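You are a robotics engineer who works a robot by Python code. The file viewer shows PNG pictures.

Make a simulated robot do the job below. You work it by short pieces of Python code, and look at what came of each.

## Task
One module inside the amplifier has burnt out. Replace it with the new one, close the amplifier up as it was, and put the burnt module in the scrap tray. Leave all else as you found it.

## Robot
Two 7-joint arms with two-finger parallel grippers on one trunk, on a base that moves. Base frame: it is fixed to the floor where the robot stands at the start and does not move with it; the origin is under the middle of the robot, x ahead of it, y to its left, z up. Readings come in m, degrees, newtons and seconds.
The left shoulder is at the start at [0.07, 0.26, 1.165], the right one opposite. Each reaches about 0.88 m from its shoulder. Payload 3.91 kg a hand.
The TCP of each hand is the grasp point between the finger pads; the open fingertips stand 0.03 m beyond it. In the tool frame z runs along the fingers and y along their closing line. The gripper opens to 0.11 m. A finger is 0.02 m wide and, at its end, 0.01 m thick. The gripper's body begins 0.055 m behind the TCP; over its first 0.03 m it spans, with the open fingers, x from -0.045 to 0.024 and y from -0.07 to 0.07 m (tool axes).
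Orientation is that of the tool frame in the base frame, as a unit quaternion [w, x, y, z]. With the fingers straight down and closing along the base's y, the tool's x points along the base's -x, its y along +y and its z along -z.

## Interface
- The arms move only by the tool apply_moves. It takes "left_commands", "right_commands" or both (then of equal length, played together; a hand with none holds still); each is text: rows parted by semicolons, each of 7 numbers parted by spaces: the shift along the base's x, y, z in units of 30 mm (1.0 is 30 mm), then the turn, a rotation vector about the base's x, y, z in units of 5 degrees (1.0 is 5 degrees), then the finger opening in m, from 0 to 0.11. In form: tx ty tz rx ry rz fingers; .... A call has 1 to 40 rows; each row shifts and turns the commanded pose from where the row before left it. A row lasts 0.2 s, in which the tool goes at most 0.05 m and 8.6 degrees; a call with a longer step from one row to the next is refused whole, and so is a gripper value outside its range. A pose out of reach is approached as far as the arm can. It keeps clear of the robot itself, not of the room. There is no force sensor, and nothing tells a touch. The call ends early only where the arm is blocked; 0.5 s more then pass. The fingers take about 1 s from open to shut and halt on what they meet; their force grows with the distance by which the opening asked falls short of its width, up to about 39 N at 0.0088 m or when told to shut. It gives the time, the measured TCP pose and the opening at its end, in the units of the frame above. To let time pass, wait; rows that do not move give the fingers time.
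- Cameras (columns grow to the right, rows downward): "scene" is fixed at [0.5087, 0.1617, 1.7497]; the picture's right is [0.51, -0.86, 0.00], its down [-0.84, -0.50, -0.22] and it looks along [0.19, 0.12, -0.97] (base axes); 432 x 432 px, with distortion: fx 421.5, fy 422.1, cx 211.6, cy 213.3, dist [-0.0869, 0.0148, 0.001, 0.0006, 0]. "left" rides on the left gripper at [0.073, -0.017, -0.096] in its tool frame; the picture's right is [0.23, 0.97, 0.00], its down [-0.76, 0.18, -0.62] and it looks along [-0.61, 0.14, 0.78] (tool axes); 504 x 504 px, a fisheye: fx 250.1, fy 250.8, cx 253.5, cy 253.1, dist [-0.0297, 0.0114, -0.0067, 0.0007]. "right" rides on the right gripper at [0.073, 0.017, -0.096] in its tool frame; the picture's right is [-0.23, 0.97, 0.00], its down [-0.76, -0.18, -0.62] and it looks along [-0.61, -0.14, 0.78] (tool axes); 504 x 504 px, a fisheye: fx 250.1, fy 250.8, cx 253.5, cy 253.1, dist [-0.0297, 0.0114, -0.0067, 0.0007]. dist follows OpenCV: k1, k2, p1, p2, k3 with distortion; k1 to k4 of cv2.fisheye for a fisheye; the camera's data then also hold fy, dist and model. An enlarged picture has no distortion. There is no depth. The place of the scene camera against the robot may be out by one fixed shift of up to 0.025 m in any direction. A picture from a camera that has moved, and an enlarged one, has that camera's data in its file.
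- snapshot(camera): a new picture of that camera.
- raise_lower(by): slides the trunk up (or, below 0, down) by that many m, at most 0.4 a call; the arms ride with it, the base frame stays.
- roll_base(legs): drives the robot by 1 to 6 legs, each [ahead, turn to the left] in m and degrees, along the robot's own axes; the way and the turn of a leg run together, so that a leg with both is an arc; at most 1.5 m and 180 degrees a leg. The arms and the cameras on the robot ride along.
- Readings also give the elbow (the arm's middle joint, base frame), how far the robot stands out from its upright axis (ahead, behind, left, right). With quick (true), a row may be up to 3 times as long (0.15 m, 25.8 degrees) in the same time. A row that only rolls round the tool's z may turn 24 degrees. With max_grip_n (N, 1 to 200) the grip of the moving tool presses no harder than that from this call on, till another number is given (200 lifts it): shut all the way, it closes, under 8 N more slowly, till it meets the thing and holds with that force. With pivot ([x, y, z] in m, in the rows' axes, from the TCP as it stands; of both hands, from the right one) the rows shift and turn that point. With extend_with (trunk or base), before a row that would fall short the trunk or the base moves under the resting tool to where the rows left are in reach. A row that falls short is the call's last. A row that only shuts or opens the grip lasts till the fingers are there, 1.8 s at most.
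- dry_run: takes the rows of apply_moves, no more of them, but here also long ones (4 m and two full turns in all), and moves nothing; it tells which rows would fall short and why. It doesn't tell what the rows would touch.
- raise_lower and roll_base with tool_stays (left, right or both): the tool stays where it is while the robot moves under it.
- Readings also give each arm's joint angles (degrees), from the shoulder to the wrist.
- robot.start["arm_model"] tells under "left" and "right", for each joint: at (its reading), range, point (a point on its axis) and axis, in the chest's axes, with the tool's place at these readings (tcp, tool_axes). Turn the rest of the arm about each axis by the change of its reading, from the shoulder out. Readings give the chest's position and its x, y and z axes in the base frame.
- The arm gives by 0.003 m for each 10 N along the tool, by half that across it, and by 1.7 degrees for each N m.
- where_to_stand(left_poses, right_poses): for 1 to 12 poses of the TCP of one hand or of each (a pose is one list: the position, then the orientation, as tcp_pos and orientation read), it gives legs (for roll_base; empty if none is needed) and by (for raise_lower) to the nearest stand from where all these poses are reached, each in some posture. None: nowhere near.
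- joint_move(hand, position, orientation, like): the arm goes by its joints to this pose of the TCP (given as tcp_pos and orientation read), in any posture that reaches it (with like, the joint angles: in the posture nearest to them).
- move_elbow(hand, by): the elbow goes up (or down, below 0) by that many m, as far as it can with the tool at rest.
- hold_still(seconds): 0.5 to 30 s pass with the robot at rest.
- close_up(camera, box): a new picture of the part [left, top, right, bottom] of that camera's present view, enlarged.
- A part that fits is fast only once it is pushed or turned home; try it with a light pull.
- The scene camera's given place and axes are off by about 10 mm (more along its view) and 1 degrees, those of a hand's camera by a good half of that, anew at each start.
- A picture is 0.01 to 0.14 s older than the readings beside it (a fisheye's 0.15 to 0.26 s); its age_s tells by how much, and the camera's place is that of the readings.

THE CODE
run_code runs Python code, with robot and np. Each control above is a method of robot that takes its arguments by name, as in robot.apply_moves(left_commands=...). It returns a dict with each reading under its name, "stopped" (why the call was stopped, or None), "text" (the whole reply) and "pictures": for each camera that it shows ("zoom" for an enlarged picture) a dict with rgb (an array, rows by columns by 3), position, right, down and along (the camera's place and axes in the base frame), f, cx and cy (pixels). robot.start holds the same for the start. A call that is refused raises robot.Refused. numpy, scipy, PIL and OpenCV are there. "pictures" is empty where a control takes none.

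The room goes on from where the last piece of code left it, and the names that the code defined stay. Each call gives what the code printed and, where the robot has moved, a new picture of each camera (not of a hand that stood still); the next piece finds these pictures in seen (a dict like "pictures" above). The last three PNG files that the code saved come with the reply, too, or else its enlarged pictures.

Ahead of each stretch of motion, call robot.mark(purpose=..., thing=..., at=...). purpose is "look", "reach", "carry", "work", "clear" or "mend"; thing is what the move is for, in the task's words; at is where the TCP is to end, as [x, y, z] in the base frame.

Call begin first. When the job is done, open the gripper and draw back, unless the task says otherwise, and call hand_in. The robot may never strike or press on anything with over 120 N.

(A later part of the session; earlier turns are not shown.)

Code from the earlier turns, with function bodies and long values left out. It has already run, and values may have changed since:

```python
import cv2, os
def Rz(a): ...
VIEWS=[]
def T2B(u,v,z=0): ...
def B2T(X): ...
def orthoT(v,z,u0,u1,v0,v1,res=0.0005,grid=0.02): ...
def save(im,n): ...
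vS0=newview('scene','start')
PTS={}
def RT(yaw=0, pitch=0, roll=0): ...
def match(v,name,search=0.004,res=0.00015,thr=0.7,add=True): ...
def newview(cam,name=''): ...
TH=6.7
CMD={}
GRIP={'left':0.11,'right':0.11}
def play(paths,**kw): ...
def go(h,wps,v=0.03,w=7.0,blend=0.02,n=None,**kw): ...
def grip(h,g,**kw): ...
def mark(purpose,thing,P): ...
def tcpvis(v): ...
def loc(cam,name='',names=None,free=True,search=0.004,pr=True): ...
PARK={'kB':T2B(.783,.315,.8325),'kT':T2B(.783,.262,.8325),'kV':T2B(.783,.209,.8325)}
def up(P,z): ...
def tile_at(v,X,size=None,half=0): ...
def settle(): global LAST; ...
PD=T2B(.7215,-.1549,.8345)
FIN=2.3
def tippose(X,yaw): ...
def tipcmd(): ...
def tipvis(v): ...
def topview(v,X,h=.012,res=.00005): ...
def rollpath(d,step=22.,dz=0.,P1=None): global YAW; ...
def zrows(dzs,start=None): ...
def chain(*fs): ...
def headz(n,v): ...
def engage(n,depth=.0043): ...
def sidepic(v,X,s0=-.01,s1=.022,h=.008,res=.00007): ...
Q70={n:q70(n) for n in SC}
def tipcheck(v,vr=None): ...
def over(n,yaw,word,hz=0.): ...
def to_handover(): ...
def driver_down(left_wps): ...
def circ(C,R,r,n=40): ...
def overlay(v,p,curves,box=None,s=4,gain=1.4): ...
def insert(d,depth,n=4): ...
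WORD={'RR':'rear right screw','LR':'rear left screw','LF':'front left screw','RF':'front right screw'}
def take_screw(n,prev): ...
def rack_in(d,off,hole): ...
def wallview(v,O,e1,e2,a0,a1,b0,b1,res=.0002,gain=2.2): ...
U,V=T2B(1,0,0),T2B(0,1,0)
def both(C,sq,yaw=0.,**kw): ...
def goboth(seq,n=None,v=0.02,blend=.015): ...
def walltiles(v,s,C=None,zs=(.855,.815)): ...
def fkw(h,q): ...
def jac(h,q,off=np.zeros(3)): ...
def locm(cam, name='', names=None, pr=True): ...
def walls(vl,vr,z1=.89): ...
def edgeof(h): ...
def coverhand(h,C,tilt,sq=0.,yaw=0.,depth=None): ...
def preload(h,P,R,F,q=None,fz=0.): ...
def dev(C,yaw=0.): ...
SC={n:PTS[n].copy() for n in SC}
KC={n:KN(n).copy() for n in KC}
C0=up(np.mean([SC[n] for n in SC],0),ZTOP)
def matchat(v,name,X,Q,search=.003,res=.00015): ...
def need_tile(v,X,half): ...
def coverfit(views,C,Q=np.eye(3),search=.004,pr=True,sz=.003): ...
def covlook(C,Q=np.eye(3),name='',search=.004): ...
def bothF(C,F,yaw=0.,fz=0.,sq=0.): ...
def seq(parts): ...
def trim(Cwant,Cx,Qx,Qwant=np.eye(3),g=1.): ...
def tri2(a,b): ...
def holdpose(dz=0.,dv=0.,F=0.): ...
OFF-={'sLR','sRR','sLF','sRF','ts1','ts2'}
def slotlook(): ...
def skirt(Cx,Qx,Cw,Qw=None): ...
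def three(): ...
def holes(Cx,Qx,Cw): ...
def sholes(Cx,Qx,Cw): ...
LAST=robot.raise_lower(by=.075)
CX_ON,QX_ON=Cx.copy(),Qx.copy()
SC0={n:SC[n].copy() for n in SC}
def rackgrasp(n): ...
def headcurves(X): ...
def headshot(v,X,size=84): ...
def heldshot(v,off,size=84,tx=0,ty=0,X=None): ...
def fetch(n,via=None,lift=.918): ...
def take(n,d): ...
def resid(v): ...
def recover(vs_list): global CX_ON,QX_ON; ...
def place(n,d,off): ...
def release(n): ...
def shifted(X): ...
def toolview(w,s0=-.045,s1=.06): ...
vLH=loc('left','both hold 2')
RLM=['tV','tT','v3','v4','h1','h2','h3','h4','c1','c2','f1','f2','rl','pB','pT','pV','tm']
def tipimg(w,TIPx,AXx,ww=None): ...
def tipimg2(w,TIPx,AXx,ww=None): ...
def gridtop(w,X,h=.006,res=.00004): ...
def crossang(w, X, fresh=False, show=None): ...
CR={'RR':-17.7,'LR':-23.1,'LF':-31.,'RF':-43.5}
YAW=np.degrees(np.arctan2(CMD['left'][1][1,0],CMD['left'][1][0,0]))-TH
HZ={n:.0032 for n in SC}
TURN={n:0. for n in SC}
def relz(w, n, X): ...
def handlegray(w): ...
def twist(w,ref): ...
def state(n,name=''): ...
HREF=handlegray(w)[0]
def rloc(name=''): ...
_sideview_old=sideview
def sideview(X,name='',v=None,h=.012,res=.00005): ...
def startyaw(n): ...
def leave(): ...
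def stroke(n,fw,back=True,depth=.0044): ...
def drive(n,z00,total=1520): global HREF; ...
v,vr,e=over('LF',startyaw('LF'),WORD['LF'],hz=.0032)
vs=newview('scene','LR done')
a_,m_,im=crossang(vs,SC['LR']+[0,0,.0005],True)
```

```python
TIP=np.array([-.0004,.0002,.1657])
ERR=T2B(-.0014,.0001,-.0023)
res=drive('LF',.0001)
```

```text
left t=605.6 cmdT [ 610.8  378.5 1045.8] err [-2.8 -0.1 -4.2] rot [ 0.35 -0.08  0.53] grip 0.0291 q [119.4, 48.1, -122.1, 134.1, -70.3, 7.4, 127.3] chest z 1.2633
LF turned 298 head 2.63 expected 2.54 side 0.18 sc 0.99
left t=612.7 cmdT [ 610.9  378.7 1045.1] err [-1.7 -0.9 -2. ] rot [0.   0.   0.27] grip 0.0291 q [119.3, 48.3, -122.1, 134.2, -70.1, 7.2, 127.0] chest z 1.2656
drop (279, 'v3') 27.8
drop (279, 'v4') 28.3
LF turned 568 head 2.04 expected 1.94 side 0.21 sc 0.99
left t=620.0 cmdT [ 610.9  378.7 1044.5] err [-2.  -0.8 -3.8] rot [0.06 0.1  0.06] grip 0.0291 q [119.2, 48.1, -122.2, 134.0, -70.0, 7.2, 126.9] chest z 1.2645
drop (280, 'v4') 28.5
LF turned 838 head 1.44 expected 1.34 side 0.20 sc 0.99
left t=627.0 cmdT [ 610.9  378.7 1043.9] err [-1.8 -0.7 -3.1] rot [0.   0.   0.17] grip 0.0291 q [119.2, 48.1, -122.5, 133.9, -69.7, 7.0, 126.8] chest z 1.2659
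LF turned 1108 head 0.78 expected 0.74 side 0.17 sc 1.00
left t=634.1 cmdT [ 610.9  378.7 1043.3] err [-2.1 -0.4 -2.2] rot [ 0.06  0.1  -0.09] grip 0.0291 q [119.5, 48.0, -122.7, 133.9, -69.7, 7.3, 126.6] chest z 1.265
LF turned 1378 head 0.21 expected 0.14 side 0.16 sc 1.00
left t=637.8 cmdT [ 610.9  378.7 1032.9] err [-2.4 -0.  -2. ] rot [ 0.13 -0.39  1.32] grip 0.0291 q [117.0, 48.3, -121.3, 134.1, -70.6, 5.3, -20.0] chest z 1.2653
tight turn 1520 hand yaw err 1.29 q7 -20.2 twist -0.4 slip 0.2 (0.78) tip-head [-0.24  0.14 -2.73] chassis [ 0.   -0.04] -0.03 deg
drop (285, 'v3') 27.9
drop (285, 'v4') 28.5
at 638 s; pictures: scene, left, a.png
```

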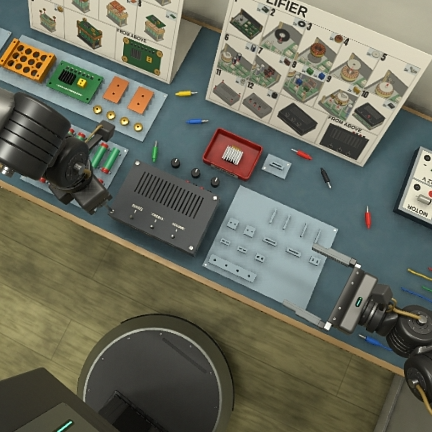

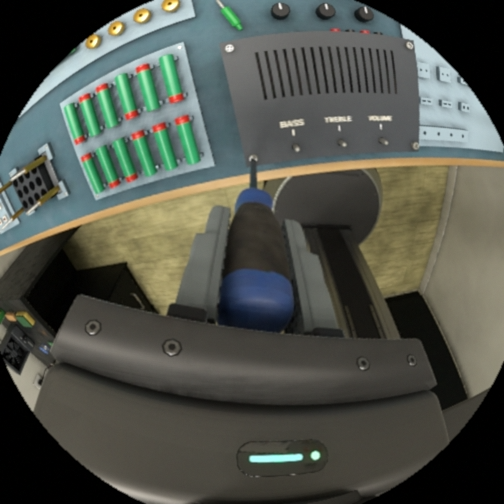

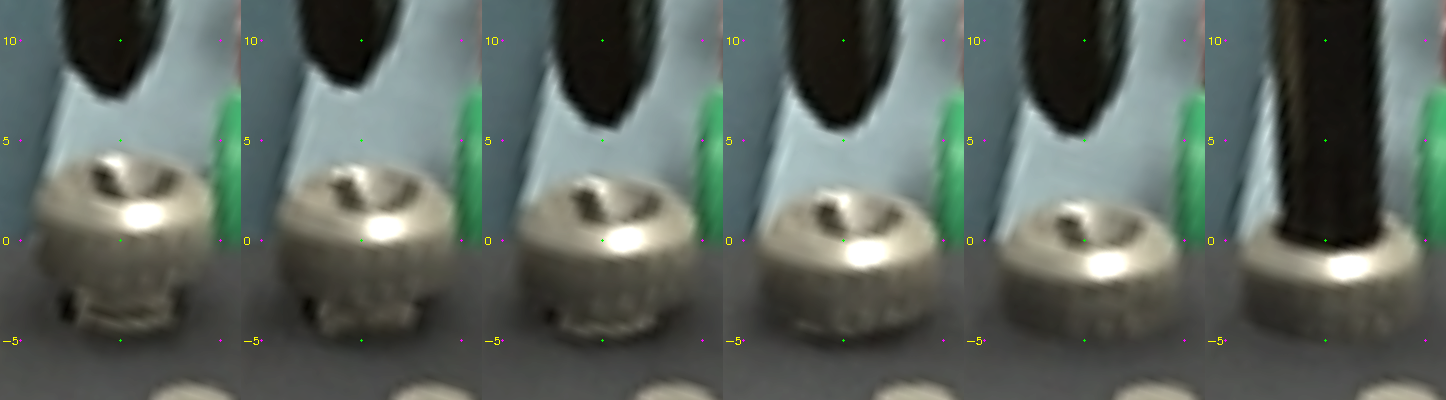

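```python
mark('clear',WORD['LF'],CMD['left'][0]+[0,0,.02]);leave()
ERR=T2B(-.0014,-.0003,-.0023)
v,vr,e=over('RF',startyaw('RF'),WORD['RF'],hz=.0032)
vs=newview('scene','LF done');a_,m_,im=crossang(vs,SC['LF']+[0,0,.0005],True);print('LF cross',a_,m_,'expected',(CR['LF']-TURN['LF']+2+45)%90-45)
tile_at(vr,SC['LF']);print(headz('LF',vr),headz('RF',vr))
```

```text
left t=639.3 cmdT [ 610.9  378.7 1036.9] err [-4.2 -0.1 -2.5] rot [ 0.2  -0.17  0.11] grip 0.0291 q [118.6, 48.1, -122.4, 134.4, -69.9, 5.9, -17.0] chest z 1.2625
left t=643.0 cmdT [ 612.5  187.7 1045.5] err [-1.9 -0.5 -3.9] rot [0.07 0.15 0.04] grip 0.0291 q [112.3, 18.0, -112.7, 120.8, -66.2, 10.5, 71.1] chest z 1.2654
pnp n 20 rms 0.61 view 286 over RF true tcpT [ 611.8  188.2 1041.8] err [-0.7   0.49 -3.7 ] rot [ 0.21 -0.03  0.13]
tip - screw [0.8012 1.4059 6.2981] err [-0.5988  1.1059 -3.7019]
shaft in left view [0.35 0.22]
LF cross -3.418287779705071 0.40927108372825227 expected -19.0
(np.float64(8.563269376741026e-05), np.float32(0.0001555542), 0.9771667718887329) (np.float64(0.0031222852975128744), np.float32(0.00015162506), 0.898329496383667)
at 644 s; pictures: scene, left, a.png
```

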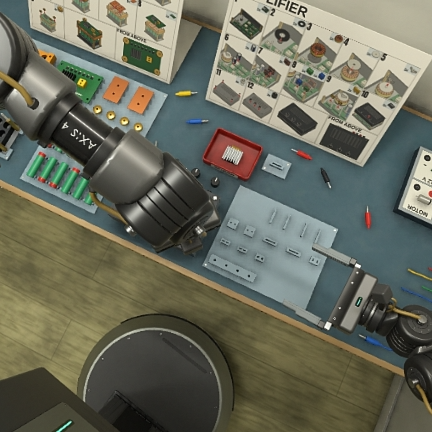

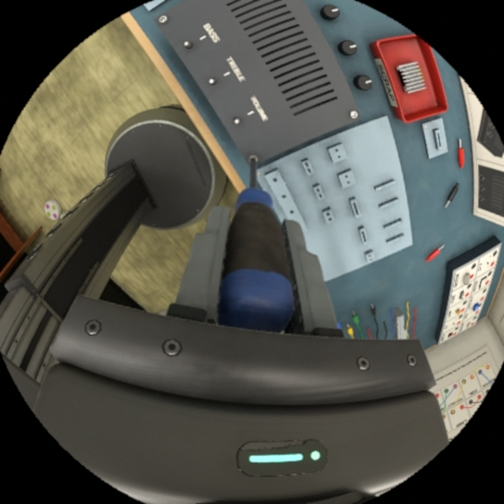

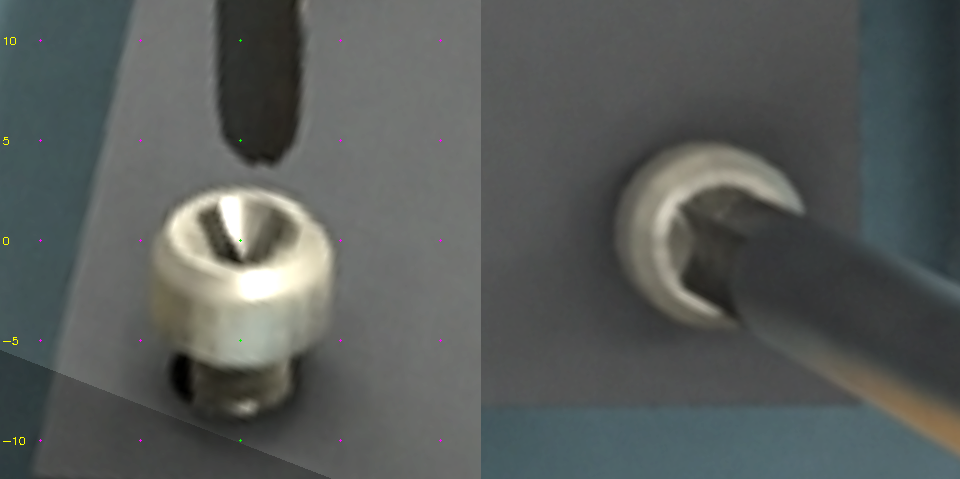

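```python
ERR=T2B(-.0007,.0008,-.0029)
res=drive('RF',-.0001)
```

```text
left t=650.2 cmdT [ 611.8  186.6 1046.4] err [-3.8  1.  -4.6] rot [0.16 0.01 0.08] grip 0.0291 q [111.5, 18.4, -110.7, 121.2, -68.1, 10.5, 125.9] chest z 1.2643
drop (289, 'v3') 27.7
drop (289, 'v4') 28.2
RF turned 216 head 2.51 expected 2.72 side 0.06 sc 0.96
left t=658.2 cmdT [ 611.4  186.5 1045.9] err [-3.8  0.6 -3.9] rot [0.08 0.09 0.08] grip 0.0291 q [111.5, 18.2, -110.9, 121.2, -67.7, 10.5, 125.8] chest z 1.2643
RF turned 486 head 1.95 expected 2.12 side 0.04 sc 0.96
left t=665.2 cmdT [ 611.4  186.5 1045.3] err [-1.8 -1.3 -3.1] rot [ 0.26 -0.23  0.08] grip 0.0291 q [111.9, 17.9, -111.5, 120.9, -67.3, 10.5, 125.7] chest z 1.2639
RF turned 756 head 1.36 expected 1.52 side 0.03 sc 0.97
left t=672.3 cmdT [ 611.4  186.5 1044.7] err [-2.9 -2.5 -3.7] rot [-0.01  0.16  0.24] grip 0.0291 q [111.8, 17.9, -111.7, 120.9, -67.0, 10.6, 125.9] chest z 1.2654
RF turned 1026 head 0.77 expected 0.92 side 0.02 sc 0.98
left t=679.4 cmdT [ 611.4  186.5 1044.1] err [-2.7 -2.6 -3.6] rot [ 0.01 -0.16  0.24] grip 0.0291 q [112.0, 17.8, -111.8, 121.0, -66.9, 10.4, 126.1] chest z 1.2649
RF turned 1296 head 0.38 expected 0.32 side 0.03 sc 0.98
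left t=683.8 cmdT [ 611.4  186.5 1033.7] err [-3.2  0.1 -1.1] rot [ 0.22 -0.53  0.09] grip 0.0291 q [117.8, 14.2, -122.8, 121.4, -55.5, 10.5, -103.0] chest z 1.263
tight turn 1520 hand yaw err 0.07 q7 -103.1 twist -2.0 slip 0.5 (0.74) tip-head [-0.4   0.43 -2.11] chassis [ 0.19 -0.05] 0.01 deg
drop (296, 'v3') 28.1
drop (296, 'v4') 28.6
at 684 s; pictures: scene, left, a.png
```

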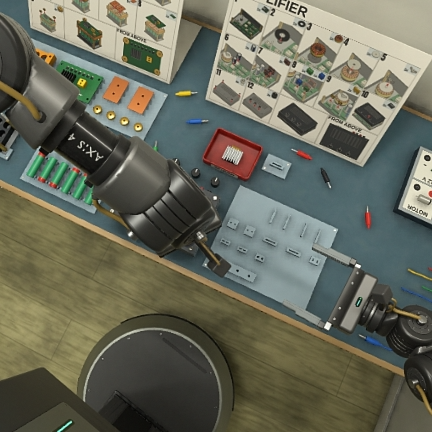

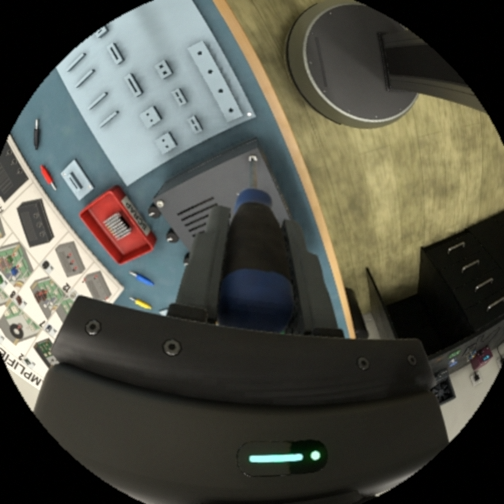

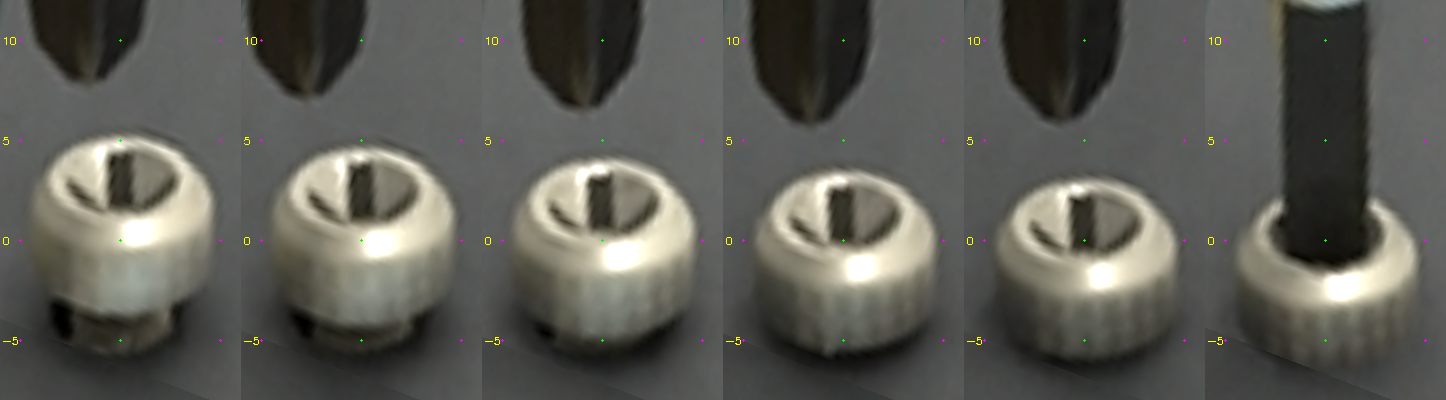

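```python
am=robot.start['arm_model']['left'];print([j['range'] for j in (am['joints'] if 'joints' in am else am)] if not isinstance(am,dict) or 'joints' in am else am.keys())
w=res[0];vr=loc('right','side',names=RLM,pr=False,search=.007);tile_at(vr,SC['RF']);print(headz('RF',vr))
save(np.hstack([sidepic(w_,X,s0=-.016,s1=.014,h=.012,res=.00004) for w_,X in ((VIEWS[35],SC0['RF']),(vr,SC['RF']))]),'b.png')
save(topview(w,SC['RF'],h=.006,res=.000025),'a.png');print(YAW,(YAW-FIN+45)%90-45)
```

```text
dict_keys(['at', 'range', 'point', 'axis', 'slides', 'tcp', 'tool_axes'])
drop (297, 'v3') 28.0
drop (297, 'v4') 28.6
(np.float64(-0.00029711768925203344), np.float32(6.1125946e-05), 0.9334027171134949)
-127.19999999999993 -39.49999999999994
at 684 s; pictures: b.png, a.png
```

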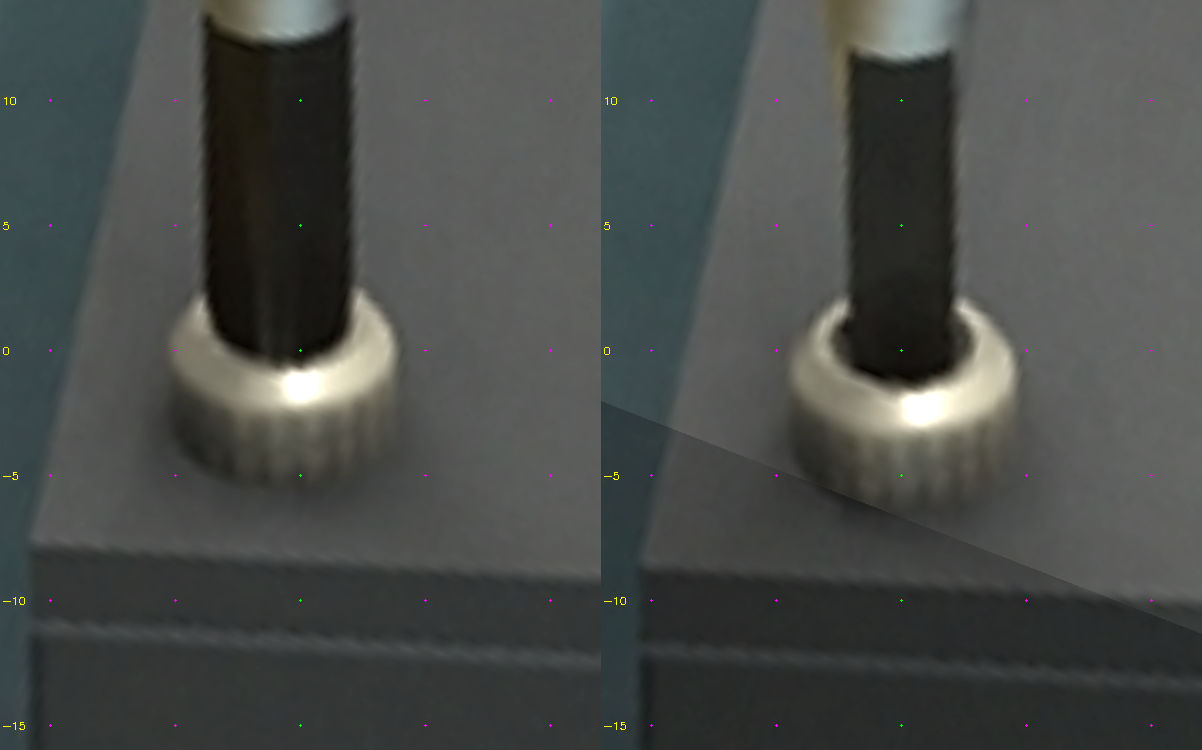

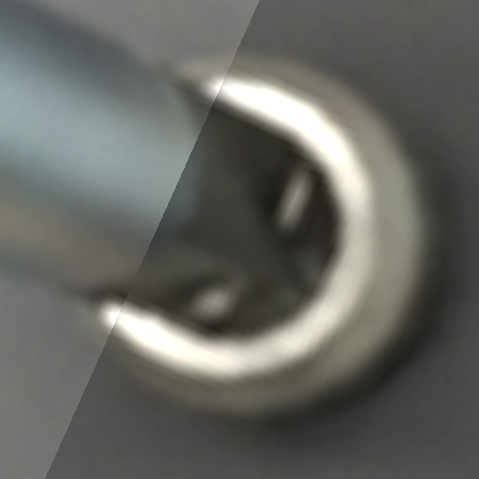

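```python
print(robot.start['arm_model']['left']['range'])
TURN['RF']=1430;HZ['RF']=0.
play({'left':chain(lambda:zrows([.005,.0046]),lambda:rollpath(188))});settle()
v=loc('left','RF again');e=tipvis(v)-tipcmd();print('tip - screw',(B2T(tipvis(v)-SC['RF'])*1e3).round(2),'err',(B2T(e)*1e3).round(2));tipcheck(v)
im,vr=sideview(SC['RF']);a_,m_,im2=crossang(v,SC['RF']+[0,0,.0005],True);print(a_,m_,'bit',(YAW-FIN+45)%90-45)
save(np.hstack([im,topview(v,SC['RF'])]),'a.png')
```

```text
[[-66.0, 170.0], [-23.0, 147.0], [-147.0, 147.0], [2.0, 144.0], [-84.0, 84.0], [-115.0, 115.0], [-172.0, 172.0]]
left t=687.2 cmdT [ 611.4  186.5 1043.3] err [-3.1 -0.4 -5.1] rot [ 0.1  -0.2   0.23] grip 0.0291 q [113.1, 17.2, -114.2, 121.2, -64.5, 10.2, 84.1] chest z 1.2639
pnp n 18 rms 0.79 view 298 RF again true tcpT [ 610.   186.  1039.7] err [-1.4  -0.56 -3.62] rot [ 0.13 -0.25  0.15]
tip - screw [-0.27 -1.07  4.2 ] err [-0.67 -0.17 -3.62]
shaft in left view [0.5  0.58]
-36.71113836499525 10.836173604520269 bit -31.49999999999993
at 688 s; pictures: scene, left, a.png
```

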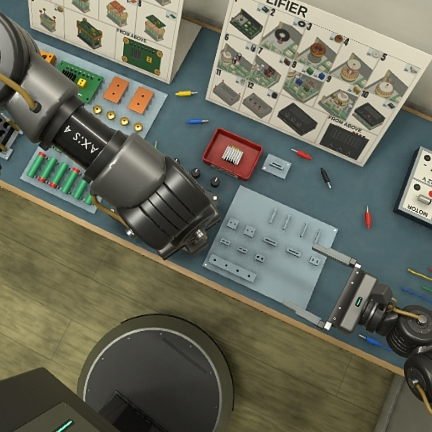

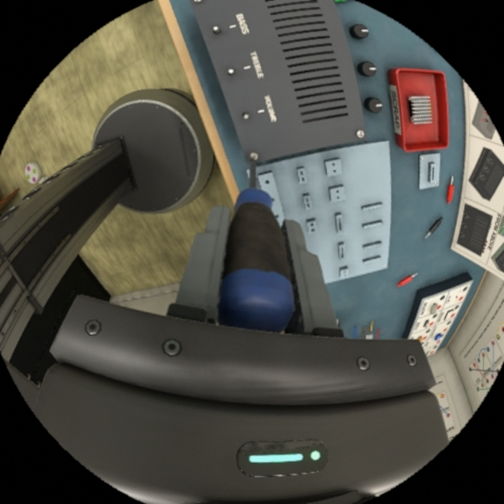

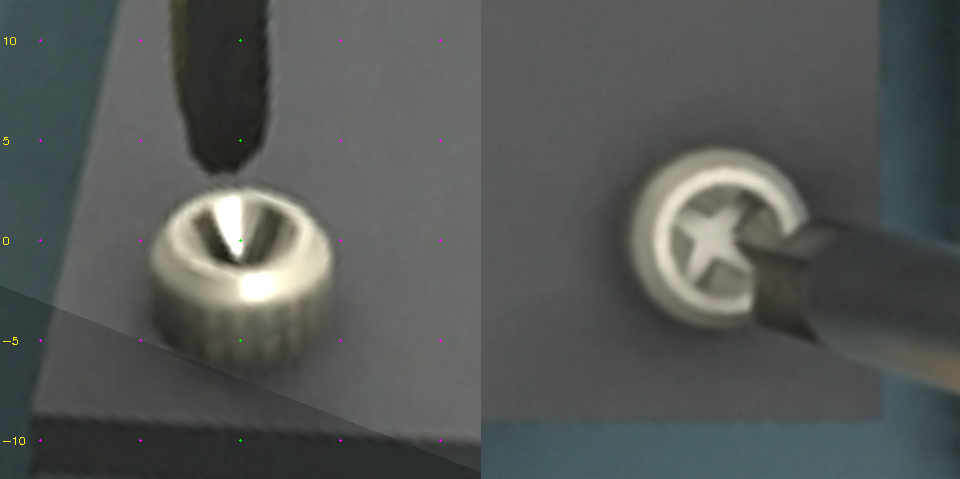

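```python
ERR=T2B(-.0014,.0001,-.0030)
mark('work',WORD['RF'],tippose(SC['RF'],YAW)[0])
play({'left':chain(lambda:engage('RF',.0048),lambda:rollpath(-90,step=12))});TURN['RF']+=82
w,ye,tw,cy=state('RF','tight')
im,vr=sideview(SC['RF'])
save(np.hstack([im,topview(w,SC['RF'])]),'a.png')
```

```text
left t=690.5 cmdT [ 612.4  187.3 1033.7] err [-1.8 -0.8 -2.2] rot [ 0.18 -0.18  1.52] grip 0.0291 q [114.7, 15.7, -118.6, 120.9, -60.1, 9.9, -4.5] chest z 1.2651
tight turn 1512 hand yaw err 1.22 q7 -4.8 twist -0.1 slip 0.3 (0.78) tip-head [-0.31 -0.62 -2.54] chassis [0.02 0.01] -0.06 deg
drop (302, 'v3') 29.2
drop (302, 'v4') 28.4
at 691 s; pictures: scene, left, a.png
```

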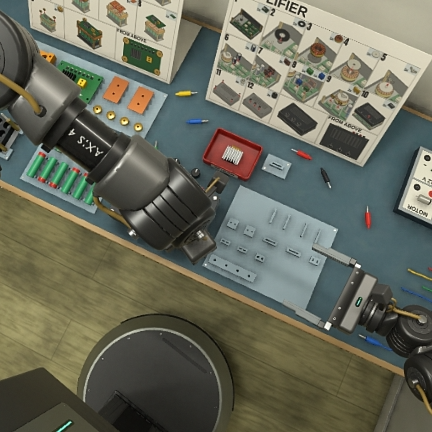

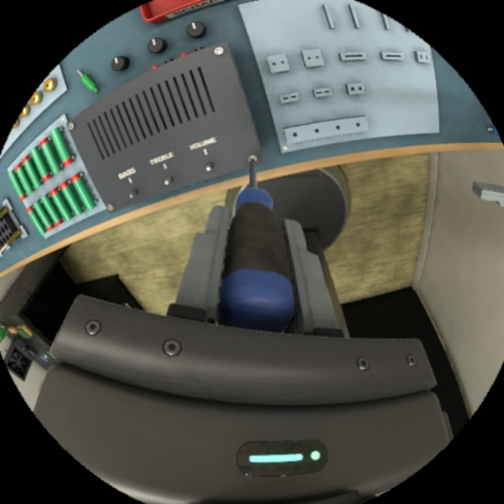

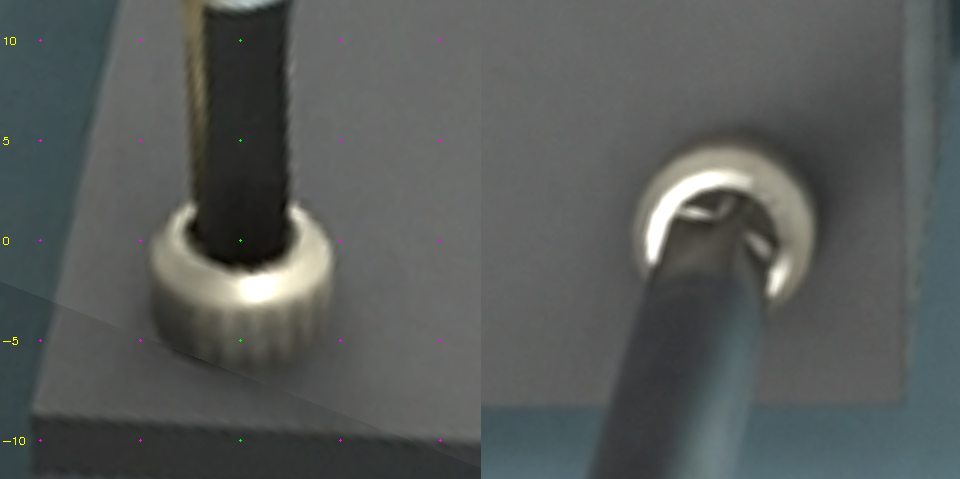

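```python
mark('clear',WORD['RF'],CMD['left'][0]+[0,0,.02]);leave()
v=to_handover()
vl=loc('left','give back');print((B2T(tcpvis(vl)[0]-tcpvis(vLH)[0])*1e3).round(2))
```

```text
left t=691.9 cmdT [ 612.4  187.3 1037.7] err [-3.9 -1.2 -4.1] rot [-0.09 -0.33  0.08] grip 0.0291 q [114.8, 16.2, -118.2, 121.5, -60.3, 9.6, -1.7] chest z 1.2651
left t=695.4 cmdT [ 652.5   99.2 1021.1] err [-2.6 -2.2 -2.3] rot [-0.19 -0.11  0.21] grip 0.0291 q [109.4, 5.7, -115.9, 100.7, -61.1, 14.6, 23.3] chest z 1.2638
right t=695.4 cmdT [648.5  72.8 971.6] err [-0.7 -1.4  1.1] rot [0.17 0.3  0.12] grip 0.0556 q [70.8, 27.1, -112.8, 89.3, 14.7, 32.1, -113.0] chest z 1.2638
pnp n 20 rms 0.57 view 304 give back true tcpT [ 650.8   96.9 1020.2] err [-1.65 -2.32 -0.89] rot [-0.23 -0.04  0.24]
[-1.06 -0.45  3.13]
at 696 s; pictures: scene, right, left, a.png
```

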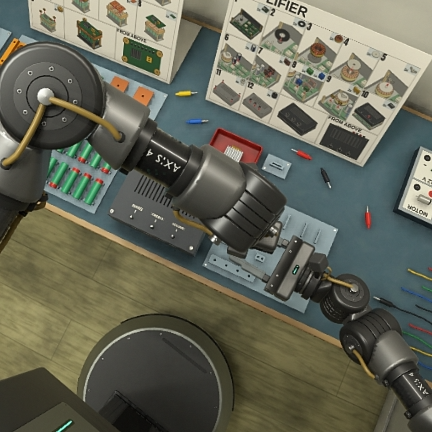

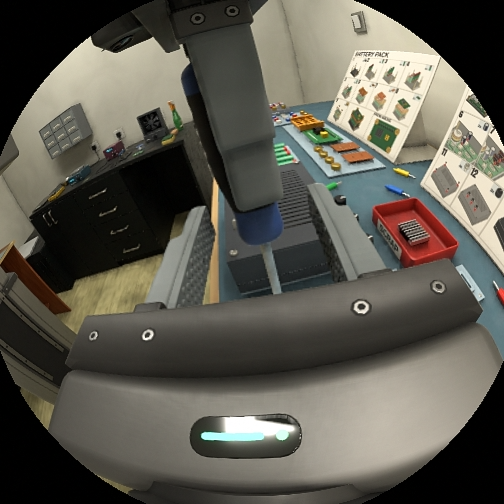

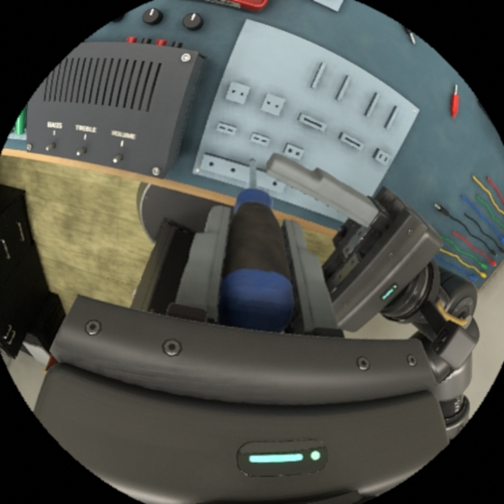

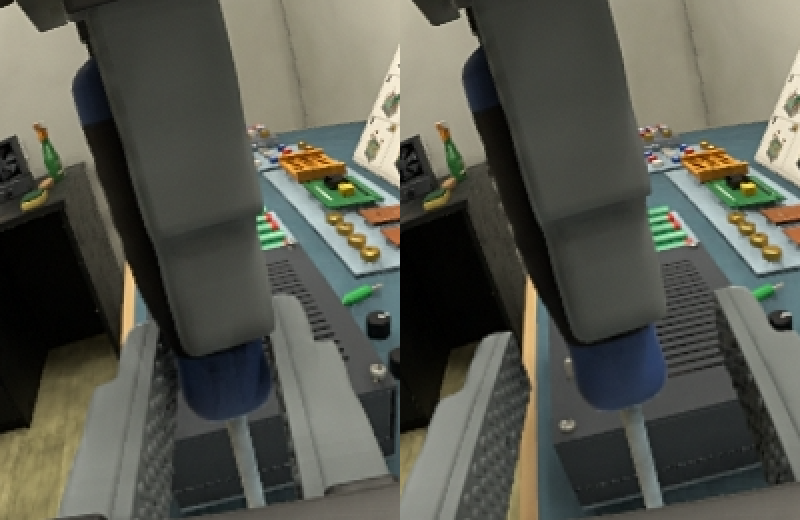

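```python
print(PARK,{k:B2T(KC[k]) for k in KC})
KP={k:PTS['p'+k[1]]-U*.0051 for k in ('kB','kT','kV')};print({k:B2T(KP[k]) for k in KP})
go('left',[(CMD['left'][0]+T2B(.0009,.0003,-.0033),None,None)],n=2)
PKv=up(KP['kV'],.858)+T2B(.0006,.0005,.0015)
driver_down([(T2B(.72,.17,1.04),RT(),.034),(up(PKv,.93),None,None),(PKv,None,None)])
```

```text
{'kB': array([0.7409, 0.4042, 0.8325]), 'kT': array([0.7471, 0.3516, 0.8325]), 'kV': array([0.7533, 0.2989, 0.8325])} {'kB': array([0.6162, 0.3334, 0.8848]), 'kT': array([0.6165, 0.2834, 0.8848]), 'kV': array([0.6168, 0.2334, 0.8847])}
{'kB': array([0.7848, 0.3157, 0.8185]), 'kT': array([0.7824, 0.2613, 0.8186]), 'kV': array([0.7821, 0.2101, 0.8186])}
left t=696.8 cmdT [ 653.4   99.5 1017.8] err [-3.9 -1.8 -2. ] rot [-0.19 -0.11  0.21] grip 0.0291 q [109.0, 5.9, -116.1, 100.9, -61.0, 14.2, 23.2] chest z 1.2638
right t=697.8 cmdT [648.5  72.8 971.6] err [-0.8 -1.5  1.5] rot [0.24 0.36 0.4 ] grip 0.0264 q [70.8, 27.1, -112.7, 89.2, 14.6, 32.3, -112.9] chest z 1.2638
left t=698.6 cmdT [ 653.4   99.5 1017.8] err [-5.  -1.  -2.6] rot [0.15 0.01 0.32] grip 0.0501 q [109.0, 5.5, -116.2, 100.6, -61.3, 14.4, 23.3] chest z 1.2638
left t=700.1 cmdT [ 654.1  101.6 1092.8] err [-3.   0.9 -2.7] rot [0.15 0.01 0.32] grip 0.0501 q [117.2, 7.3, -112.9, 101.5, -64.2, 22.8, 23.0] chest z 1.2634
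left t=705.0 cmdT [782.7 210.6 859.5] err [-3.4 -1.  -3.2] rot [-0.11  0.01  0.41] grip 0.0341 q [89.2, 12.9, -125.5, 70.4, -55.6, 10.5, -17.2] chest z 1.2677
right t=705.0 cmdT [ 721.5 -154.9  835.3] err [-1.6  0.1  3.5] rot [ 0.1  -0.24 -0.39] grip 0.0263 q [85.5, 10.5, -123.9, 61.5, -56.8, 11.6, -45.4] chest z 1.2677
at 706 s; pictures: scene, right, left, b.png
```

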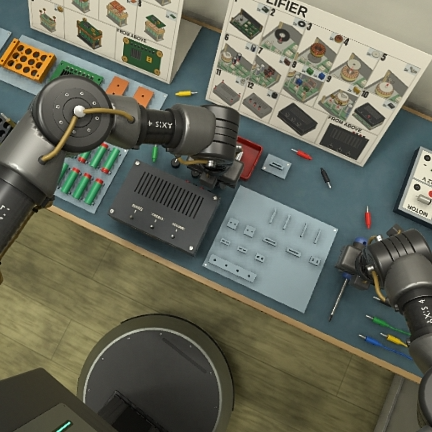

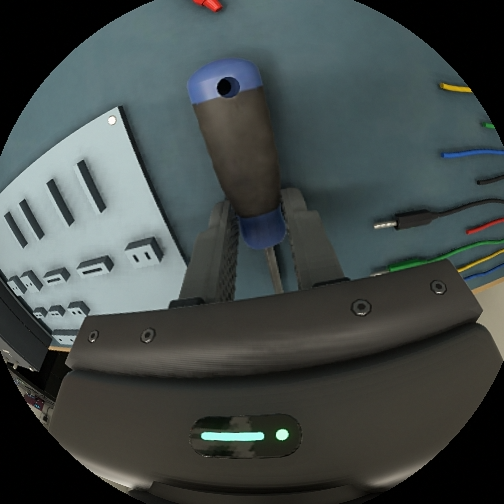

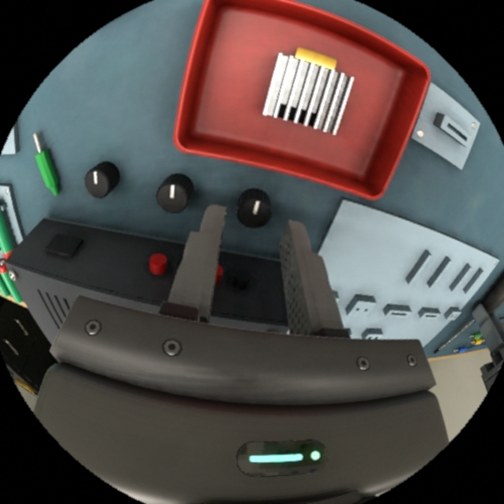

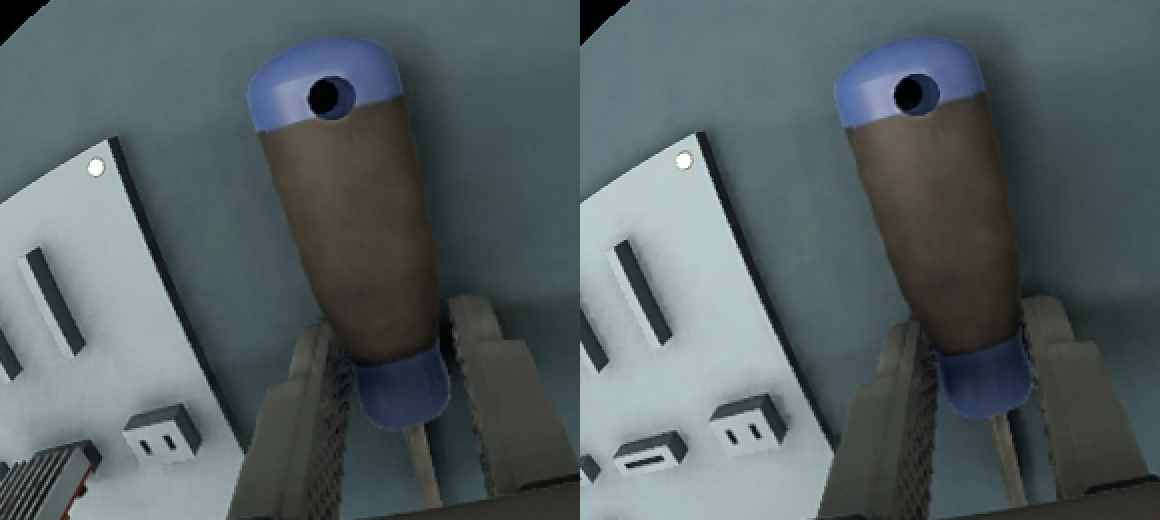

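```python
PRE=T2B(.66,-.16,.97)
mark('clear','screwdriver',PRE)
grip('right',.052)
go('right',[(PD+[0,0,.06],None,None),(PRE,None,None)],v=.03,blend=.03);settle()
vl=loc('left','over kV');p,R=tcpvis(vl);print('tcp-knob',(B2T(p-KP['kV'])*1e3).round(2))
vs=newview('scene','shafts');vr=loc('right','clear',search=.007)
recover([vs,vr])
SH={k:up(CX_ON+QX_ON@(KC[k]-C0),.8795) for k in KC}
print({k:B2T(SH[k]) for k in SH})
def ring(im,r,res,col=(255,0,255)):
    im=im.copy();c=im.shape[0]//2;cv2.circle(im,(c,c),int(round(r/res)),col,1);cv2.circle(im,(c,c),1,col,-1);return im
row1=[ring(topview(vs,SH[k],.008,.00005),.003,.00005) for k in ('kB','kT','kV')]
row2=[ring(topview(vl,KP[k],.016,.0001),.0105,.0001) for k in ('kB','kT','kV')]
save(np.vstack([np.hstack(row1),np.hstack(row2)]),'a.png')
c=B2T(PD)
for X in (PD,PD+T2B(-.06,0,0),PD+T2B(-.12,0,0),PD+T2B(.03,0,0)): tile_at(vs,up(X,.815))
save(np.hstack([orthoT(w_,.817,c[0]-.17,c[0]+.11,c[1]-.03,c[1]+.03,.0004) for w_ in (vS0,vs,vr)]),'b.png')
```

```text
right t=706.4 cmdT [ 721.5 -154.9  835.3] err [-1.4 -1.   0.7] rot [-0.01 -0.11 -0.39] grip 0.0525 q [85.3, 10.6, -124.0, 61.4, -56.6, 11.5, -45.5] chest z 1.2676
right t=708.5 cmdT [ 660. -160.  970.] err [ 0.5 -1.   0.7] rot [ 0.1  -0.24 -0.39] grip 0.0525 q [100.2, 23.0, -115.7, 92.4, -67.9, 8.3, -32.3] chest z 1.2686
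pnp n 4 rms 0.66 view 306 over kV true tcpT [780.8 209.6 858.2] err [-1.85 -1.04 -1.32] rot [-0.35  0.12  0.54]
tcp-knob [-1.25 -0.54 39.63]
pnp n 11 rms 0.42 view 308 clear true tcpT [ 660.9 -160.9  970.6] err [ 0.95 -0.86  0.64] rot [-0.05 -0.12 -0.3 ]
cover rel. home [-0.37 -0.43 -0.  ] rot [-0.   -0.02 -0.03] n [10, 1] rms 0.19
{'kB': array([0.6159, 0.333 , 0.8795]), 'kT': array([0.6162, 0.283 , 0.8795]), 'kV': array([0.6164, 0.233 , 0.8795])}
at 709 s; pictures: scene, right, a.png, b.png
```

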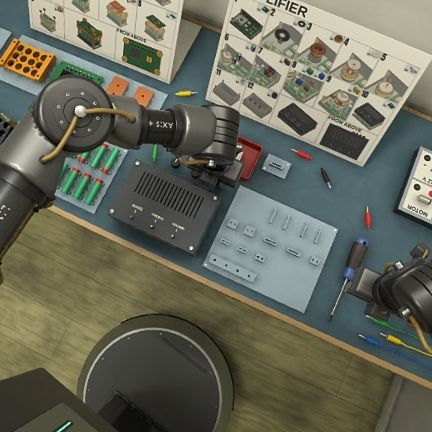

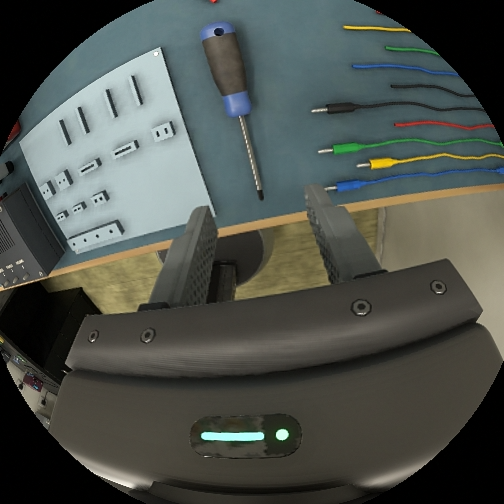

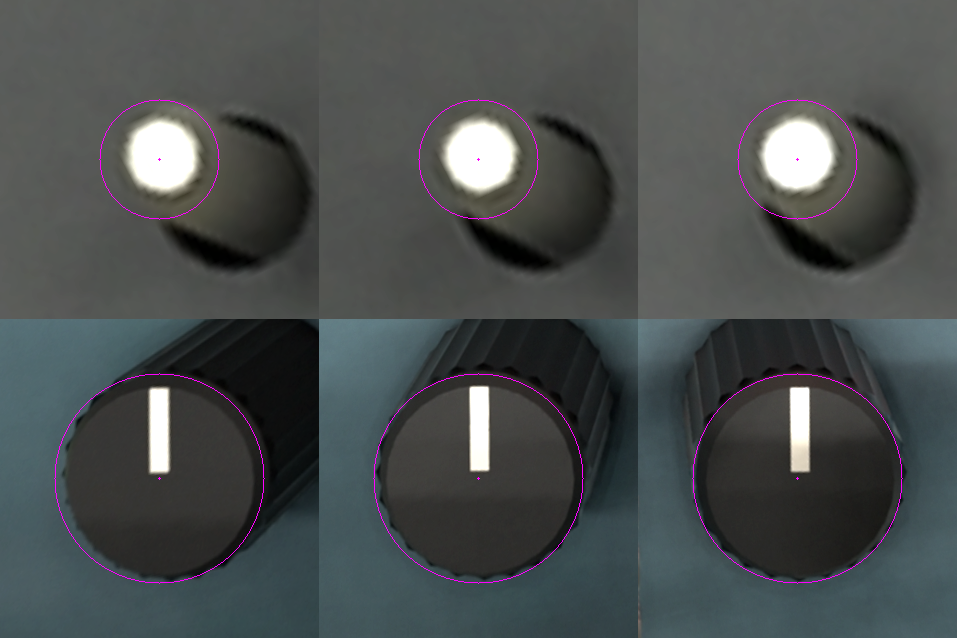

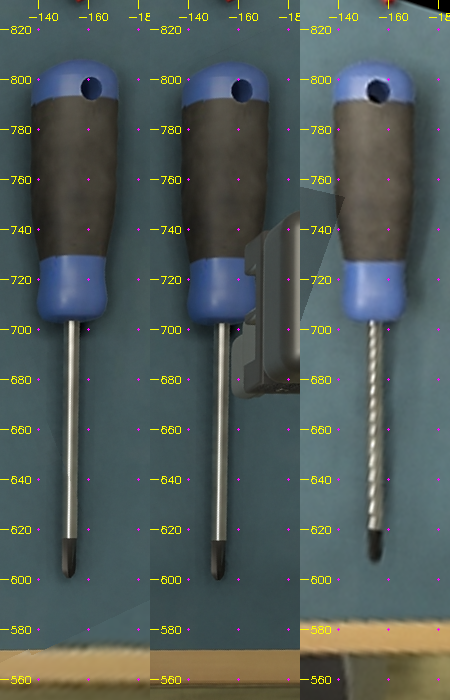

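```python
for k in SH: SH[k]=SH[k]+T2B(.0002,-.0001,0)
KW={'kB':'bass knob','kT':'treble knob','kV':'volume knob'}
GZ=.016
def knobshot(w,X,size=110):
    t=tile_at(w,X,size=size);return overlay(w,t,[(circ(X,RT(),.0100),(255,0,255)),(np.array([X+U*s for s in np.arange(.001,.0095,.001)]),(255,0,0))],s=1,gain=1.8)
def takeknob(k,vl):
    p,R=tcpvis(vl);d=p-(KP[k]+[0,0,GZ]);assert np.abs(d[:2]).max()<.004
    mark('reach',KW[k],KP[k]+[0,0,GZ])
    go('left',[(CMD['left'][0]-d*np.array([.8,.8,1]),None,None)],v=.012);settle()
    w=loc('left','at '+k);p,R=tcpvis(w);d=p-(KP[k]+[0,0,GZ]);print('tcp - grasp',(B2T(d)*1e3).round(2))
    assert np.abs(d).max()<.003
    Pg=CMD['left'][0]-d*np.array([.7,.7,.7])
    OFF.add('p'+k[1])
    play({'left':([(Pg,RT(),.030)] if np.abs(d).max()>.0008 else [])+[(Pg if np.abs(d).max()>.0008 else CMD['left'][0],RT(),0.)]},max_grip_n=200);settle()
    w=loc('left','grip '+k);p,R=tcpvis(w)
    tile_at(w,KP[k]);sc,o=match(w,'p'+k[1],.003,add=False);X=KP[k]+Rz(TH)@o
    off=R.T@(X-p);print('pointer match %.2f'%sc,(o*1e3).round(2),'knob top in tool',(off*1e3).round(2))
    return w,off
w,offk=takeknob('kV',vl)
p,R=tcpvis(w);save(knobshot(w,p+R@offk),'a.png')
```

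```text
left t=710.2 cmdT [783.7 211.1 835.9] err [-2.5 -0.7 -3.8] rot [-0.11  0.01  0.41] grip 0.0341 q [86.4, 11.8, -126.3, 66.7, -54.0, 10.5, -18.7] chest z 1.2686
pnp n 3 rms 0.85 view 309 at kV true tcpT [782.1 209.8 834.1] err [-1.57 -1.25 -1.82] rot [-0.35  0.11  0.52]
tcp - grasp [ 0.03 -0.32 -0.5 ]
left t=711.2 cmdT [783.7 211.1 835.9] err [-2.2 -0.7 -3.8] rot [-0.11  0.01  0.41] grip 0.0208 q [86.4, 11.8, -126.3, 66.7, -54.0, 10.5, -18.7] chest z 1.2686
pnp n 2 rms 1.17 view 310 grip kV true tcpT [782.8 209.4 834.8] err [-0.85 -1.63 -1.03] rot [-0.54  0.07  0.61]
pointer match 0.96 [-0.29 -1.16  0.  ] knob top in tool [-1.02  0.3  16.29]
at 712 s; pictures: scene, left, a.png
```

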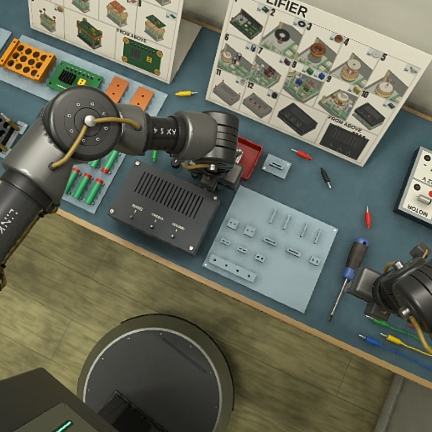

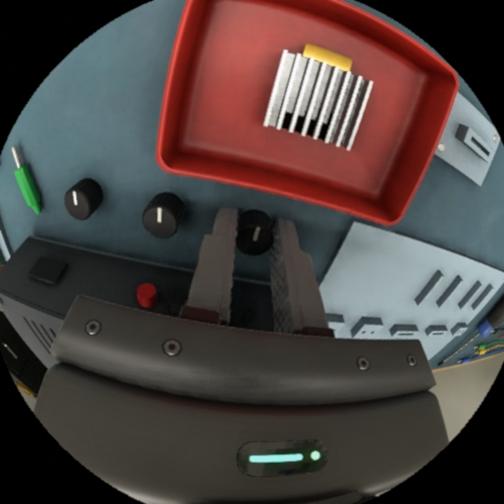

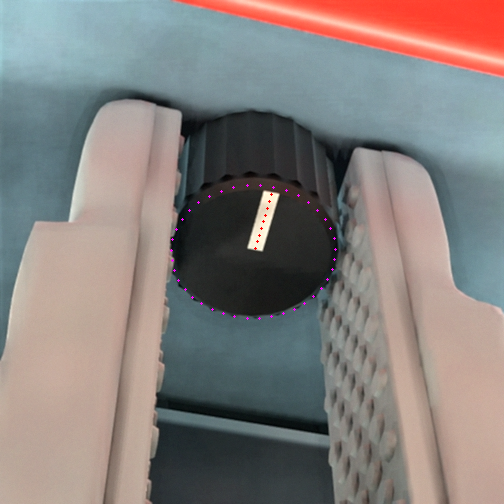

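```python
KH=.0166
def knob_in_tool(w,k,z):
    # knob top centre in the tool frame, from the pointer's line of sight and the grip depth z
    p,R=tcpvis(w);X0=p+R@np.array([.0051,0,z]);tile_at(w,X0);sc,Y=matchat(w,'p'+k[1],X0,R@RT().T,.003)
    return R.T@(Y-p)-[.0051,0,0],sc
offk,sc=knob_in_tool(w,'kV',.0154);print((offk*1e3).round(2),sc)
EK=T2B(.0007,.0009,.0018)
def overshaft(k,offk,gap=.0025):
    P=SH[k]+[0,0,gap]-RT()@(offk+[0,0,KH])+EK;P0=CMD['left'][0]
    mark('carry',KW[k],P-[0,0,.014])
    go('left',[(up(P0,.928),None,None),(up(P,.926),None,None),(P,None,None)],v=.028,blend=.02);settle()
    return knoblook(k,offk,'over')
def knoblook(k,offk,name):
    w=loc('left',name+' '+k);p,R=tcpvis(w);o,sc=knob_in_tool(w,k,offk[2])
    d=p+R@(o+[0,0,KH])-SH[k];print('knob in tool',(o*1e3).round(2),'%.2f'%sc,'bore - shaft tip',(B2T(d)*1e3).round(2),'knob top z %.4f'%(p+R@o)[2])
    return w,d,o
w,d,o=overshaft('kV',offk)
p,R=tcpvis(w);save(knobshot(w,p+R@o),'a.png')
vr=loc('right','knob side',search=.007);tile_at(vr,SH['kV']);save(sidepic(vr,SH['kV'],s0=-.02,s1=.03,h=.02,res=.0001),'b.png')
```

```text
[-0.44  0.2  15.4 ] 0.9628356695175171
left t=714.6 cmdT [617.7 234.  915.8] err [-4.4 -0.5 -1.7] rot [-0.11  0.01  0.41] grip 0.0208 q [95.4, 23.2, -119.1, 117.5, -63.5, -7.6, 13.1] chest z 1.2675
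pnp n 19 rms 0.35 view 311 over kV true tcpT [615.2 233.5 914.2] err [-2.53 -0.46 -1.59] rot [-0.07 -0.02  0.39]
knob in tool [-0.39  0.17 15.4 ] 0.96 bore - shaft tip [-1.77  0.43  2.71] knob top z 0.8988
pnp n 11 rms 0.35 view 312 knob side true tcpT [ 661.  -160.9  970.6] err [ 0.96 -0.92  0.6 ] rot [-0.05 -0.13 -0.29]
at 715 s; pictures: scene, left, a.png, b.png
```

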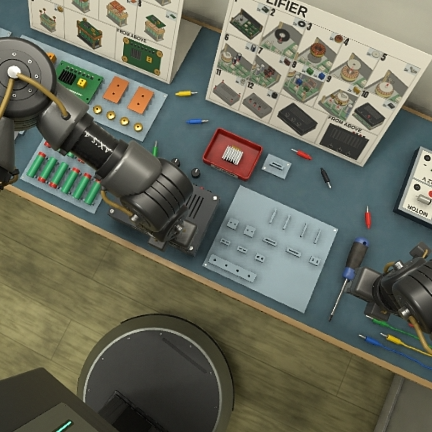

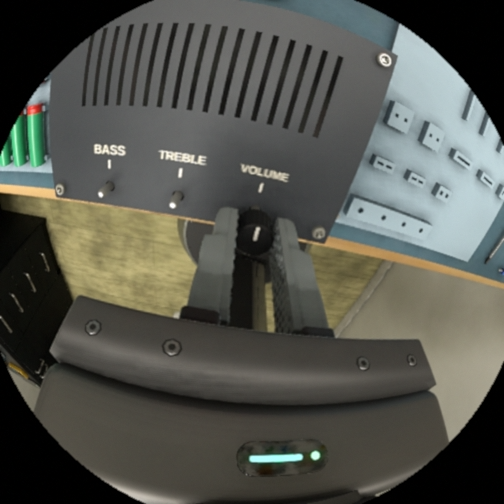

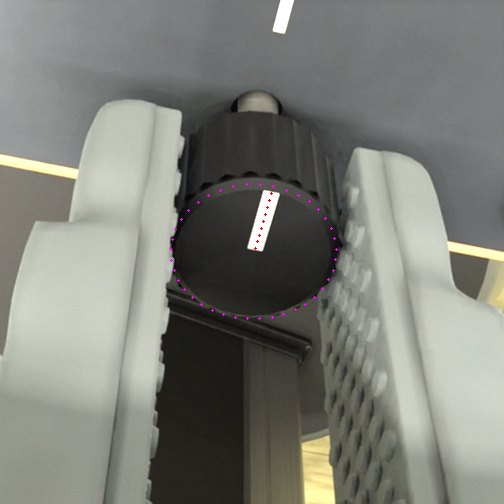

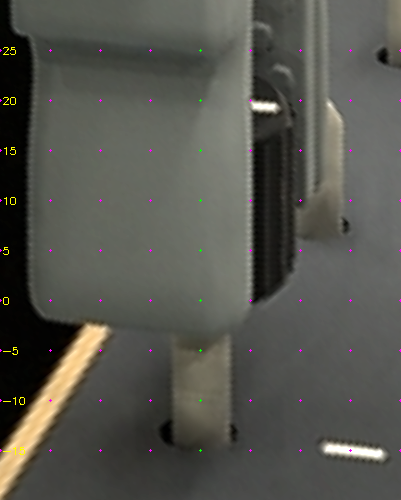

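```python
def centre(k,d,offk,gap=.0008,g=.85):
    go('left',[(CMD['left'][0]-np.r_[d[:2]*g,d[2]-gap],None,None)],n=2);settle()
    return knoblook(k,offk,'at tip')
w,d,o=centre('kV',d,offk)
```

```text
left t=715.9 cmdT [619.2 233.6 913.9] err [-2.5 -0.7 -2.4] rot [-0.11  0.01  0.41] grip 0.0208 q [95.2, 22.8, -120.3, 116.6, -62.2, -7.9, 12.4] chest z 1.2727
pnp n 19 rms 0.33 view 313 at tip kV true tcpT [616.9 233.1 912.5] err [-2.28 -0.45 -1.38] rot [-0.08  0.01  0.37]
knob in tool [-0.4   0.18 15.4 ] 0.96 bore - shaft tip [-0.04  0.06  1.01] knob top z 0.8971
at 716 s; pictures: scene, 3620_zoom.png, 3621_zoom.png, 3622_zoom.png
```

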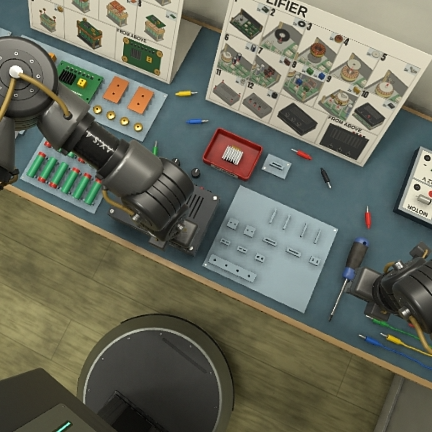

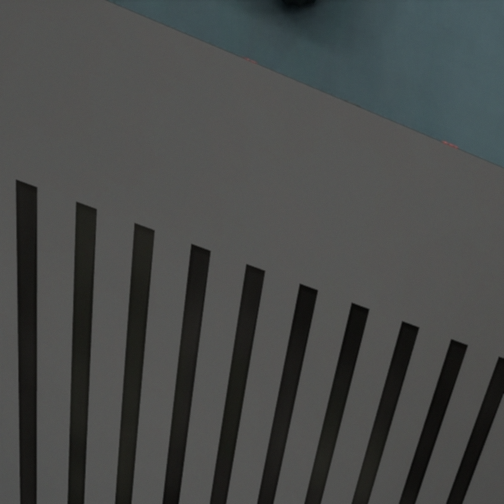

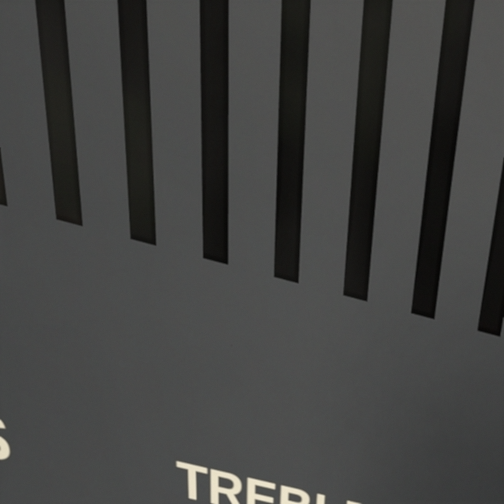

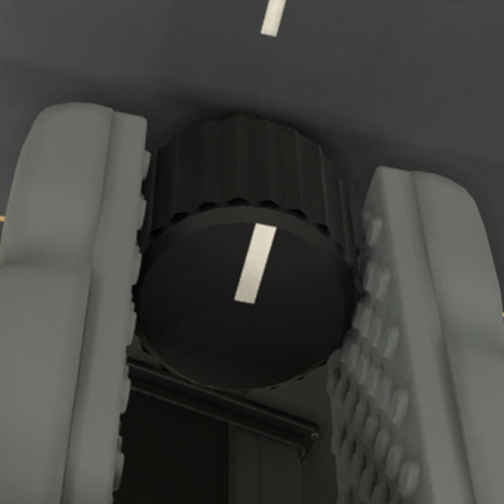

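```python
print({h:(B2T(CMD[h][0])*1e3).round(1) for h in CMD},GRIP)
w,d,o=knoblook('kV',offk,'check')
p,R=tcpvis(w);save(knobshot(w,p+R@o),'a.png')
```

```text
{'right': array([ 660., -160.,  970.]), 'left': array([619.2, 233.6, 913.9])} {'left': 0.0, 'right': 0.052}
pnp n 19 rms 0.33 view 314 check kV true tcpT [616.9 233.1 912.5] err [-2.28 -0.45 -1.38] rot [-0.08  0.01  0.37]
knob in tool [-0.4   0.18 15.4 ] 0.96 bore - shaft tip [-0.04  0.06  1.01] knob top z 0.8971
at 716 s; pictures: a.png
```

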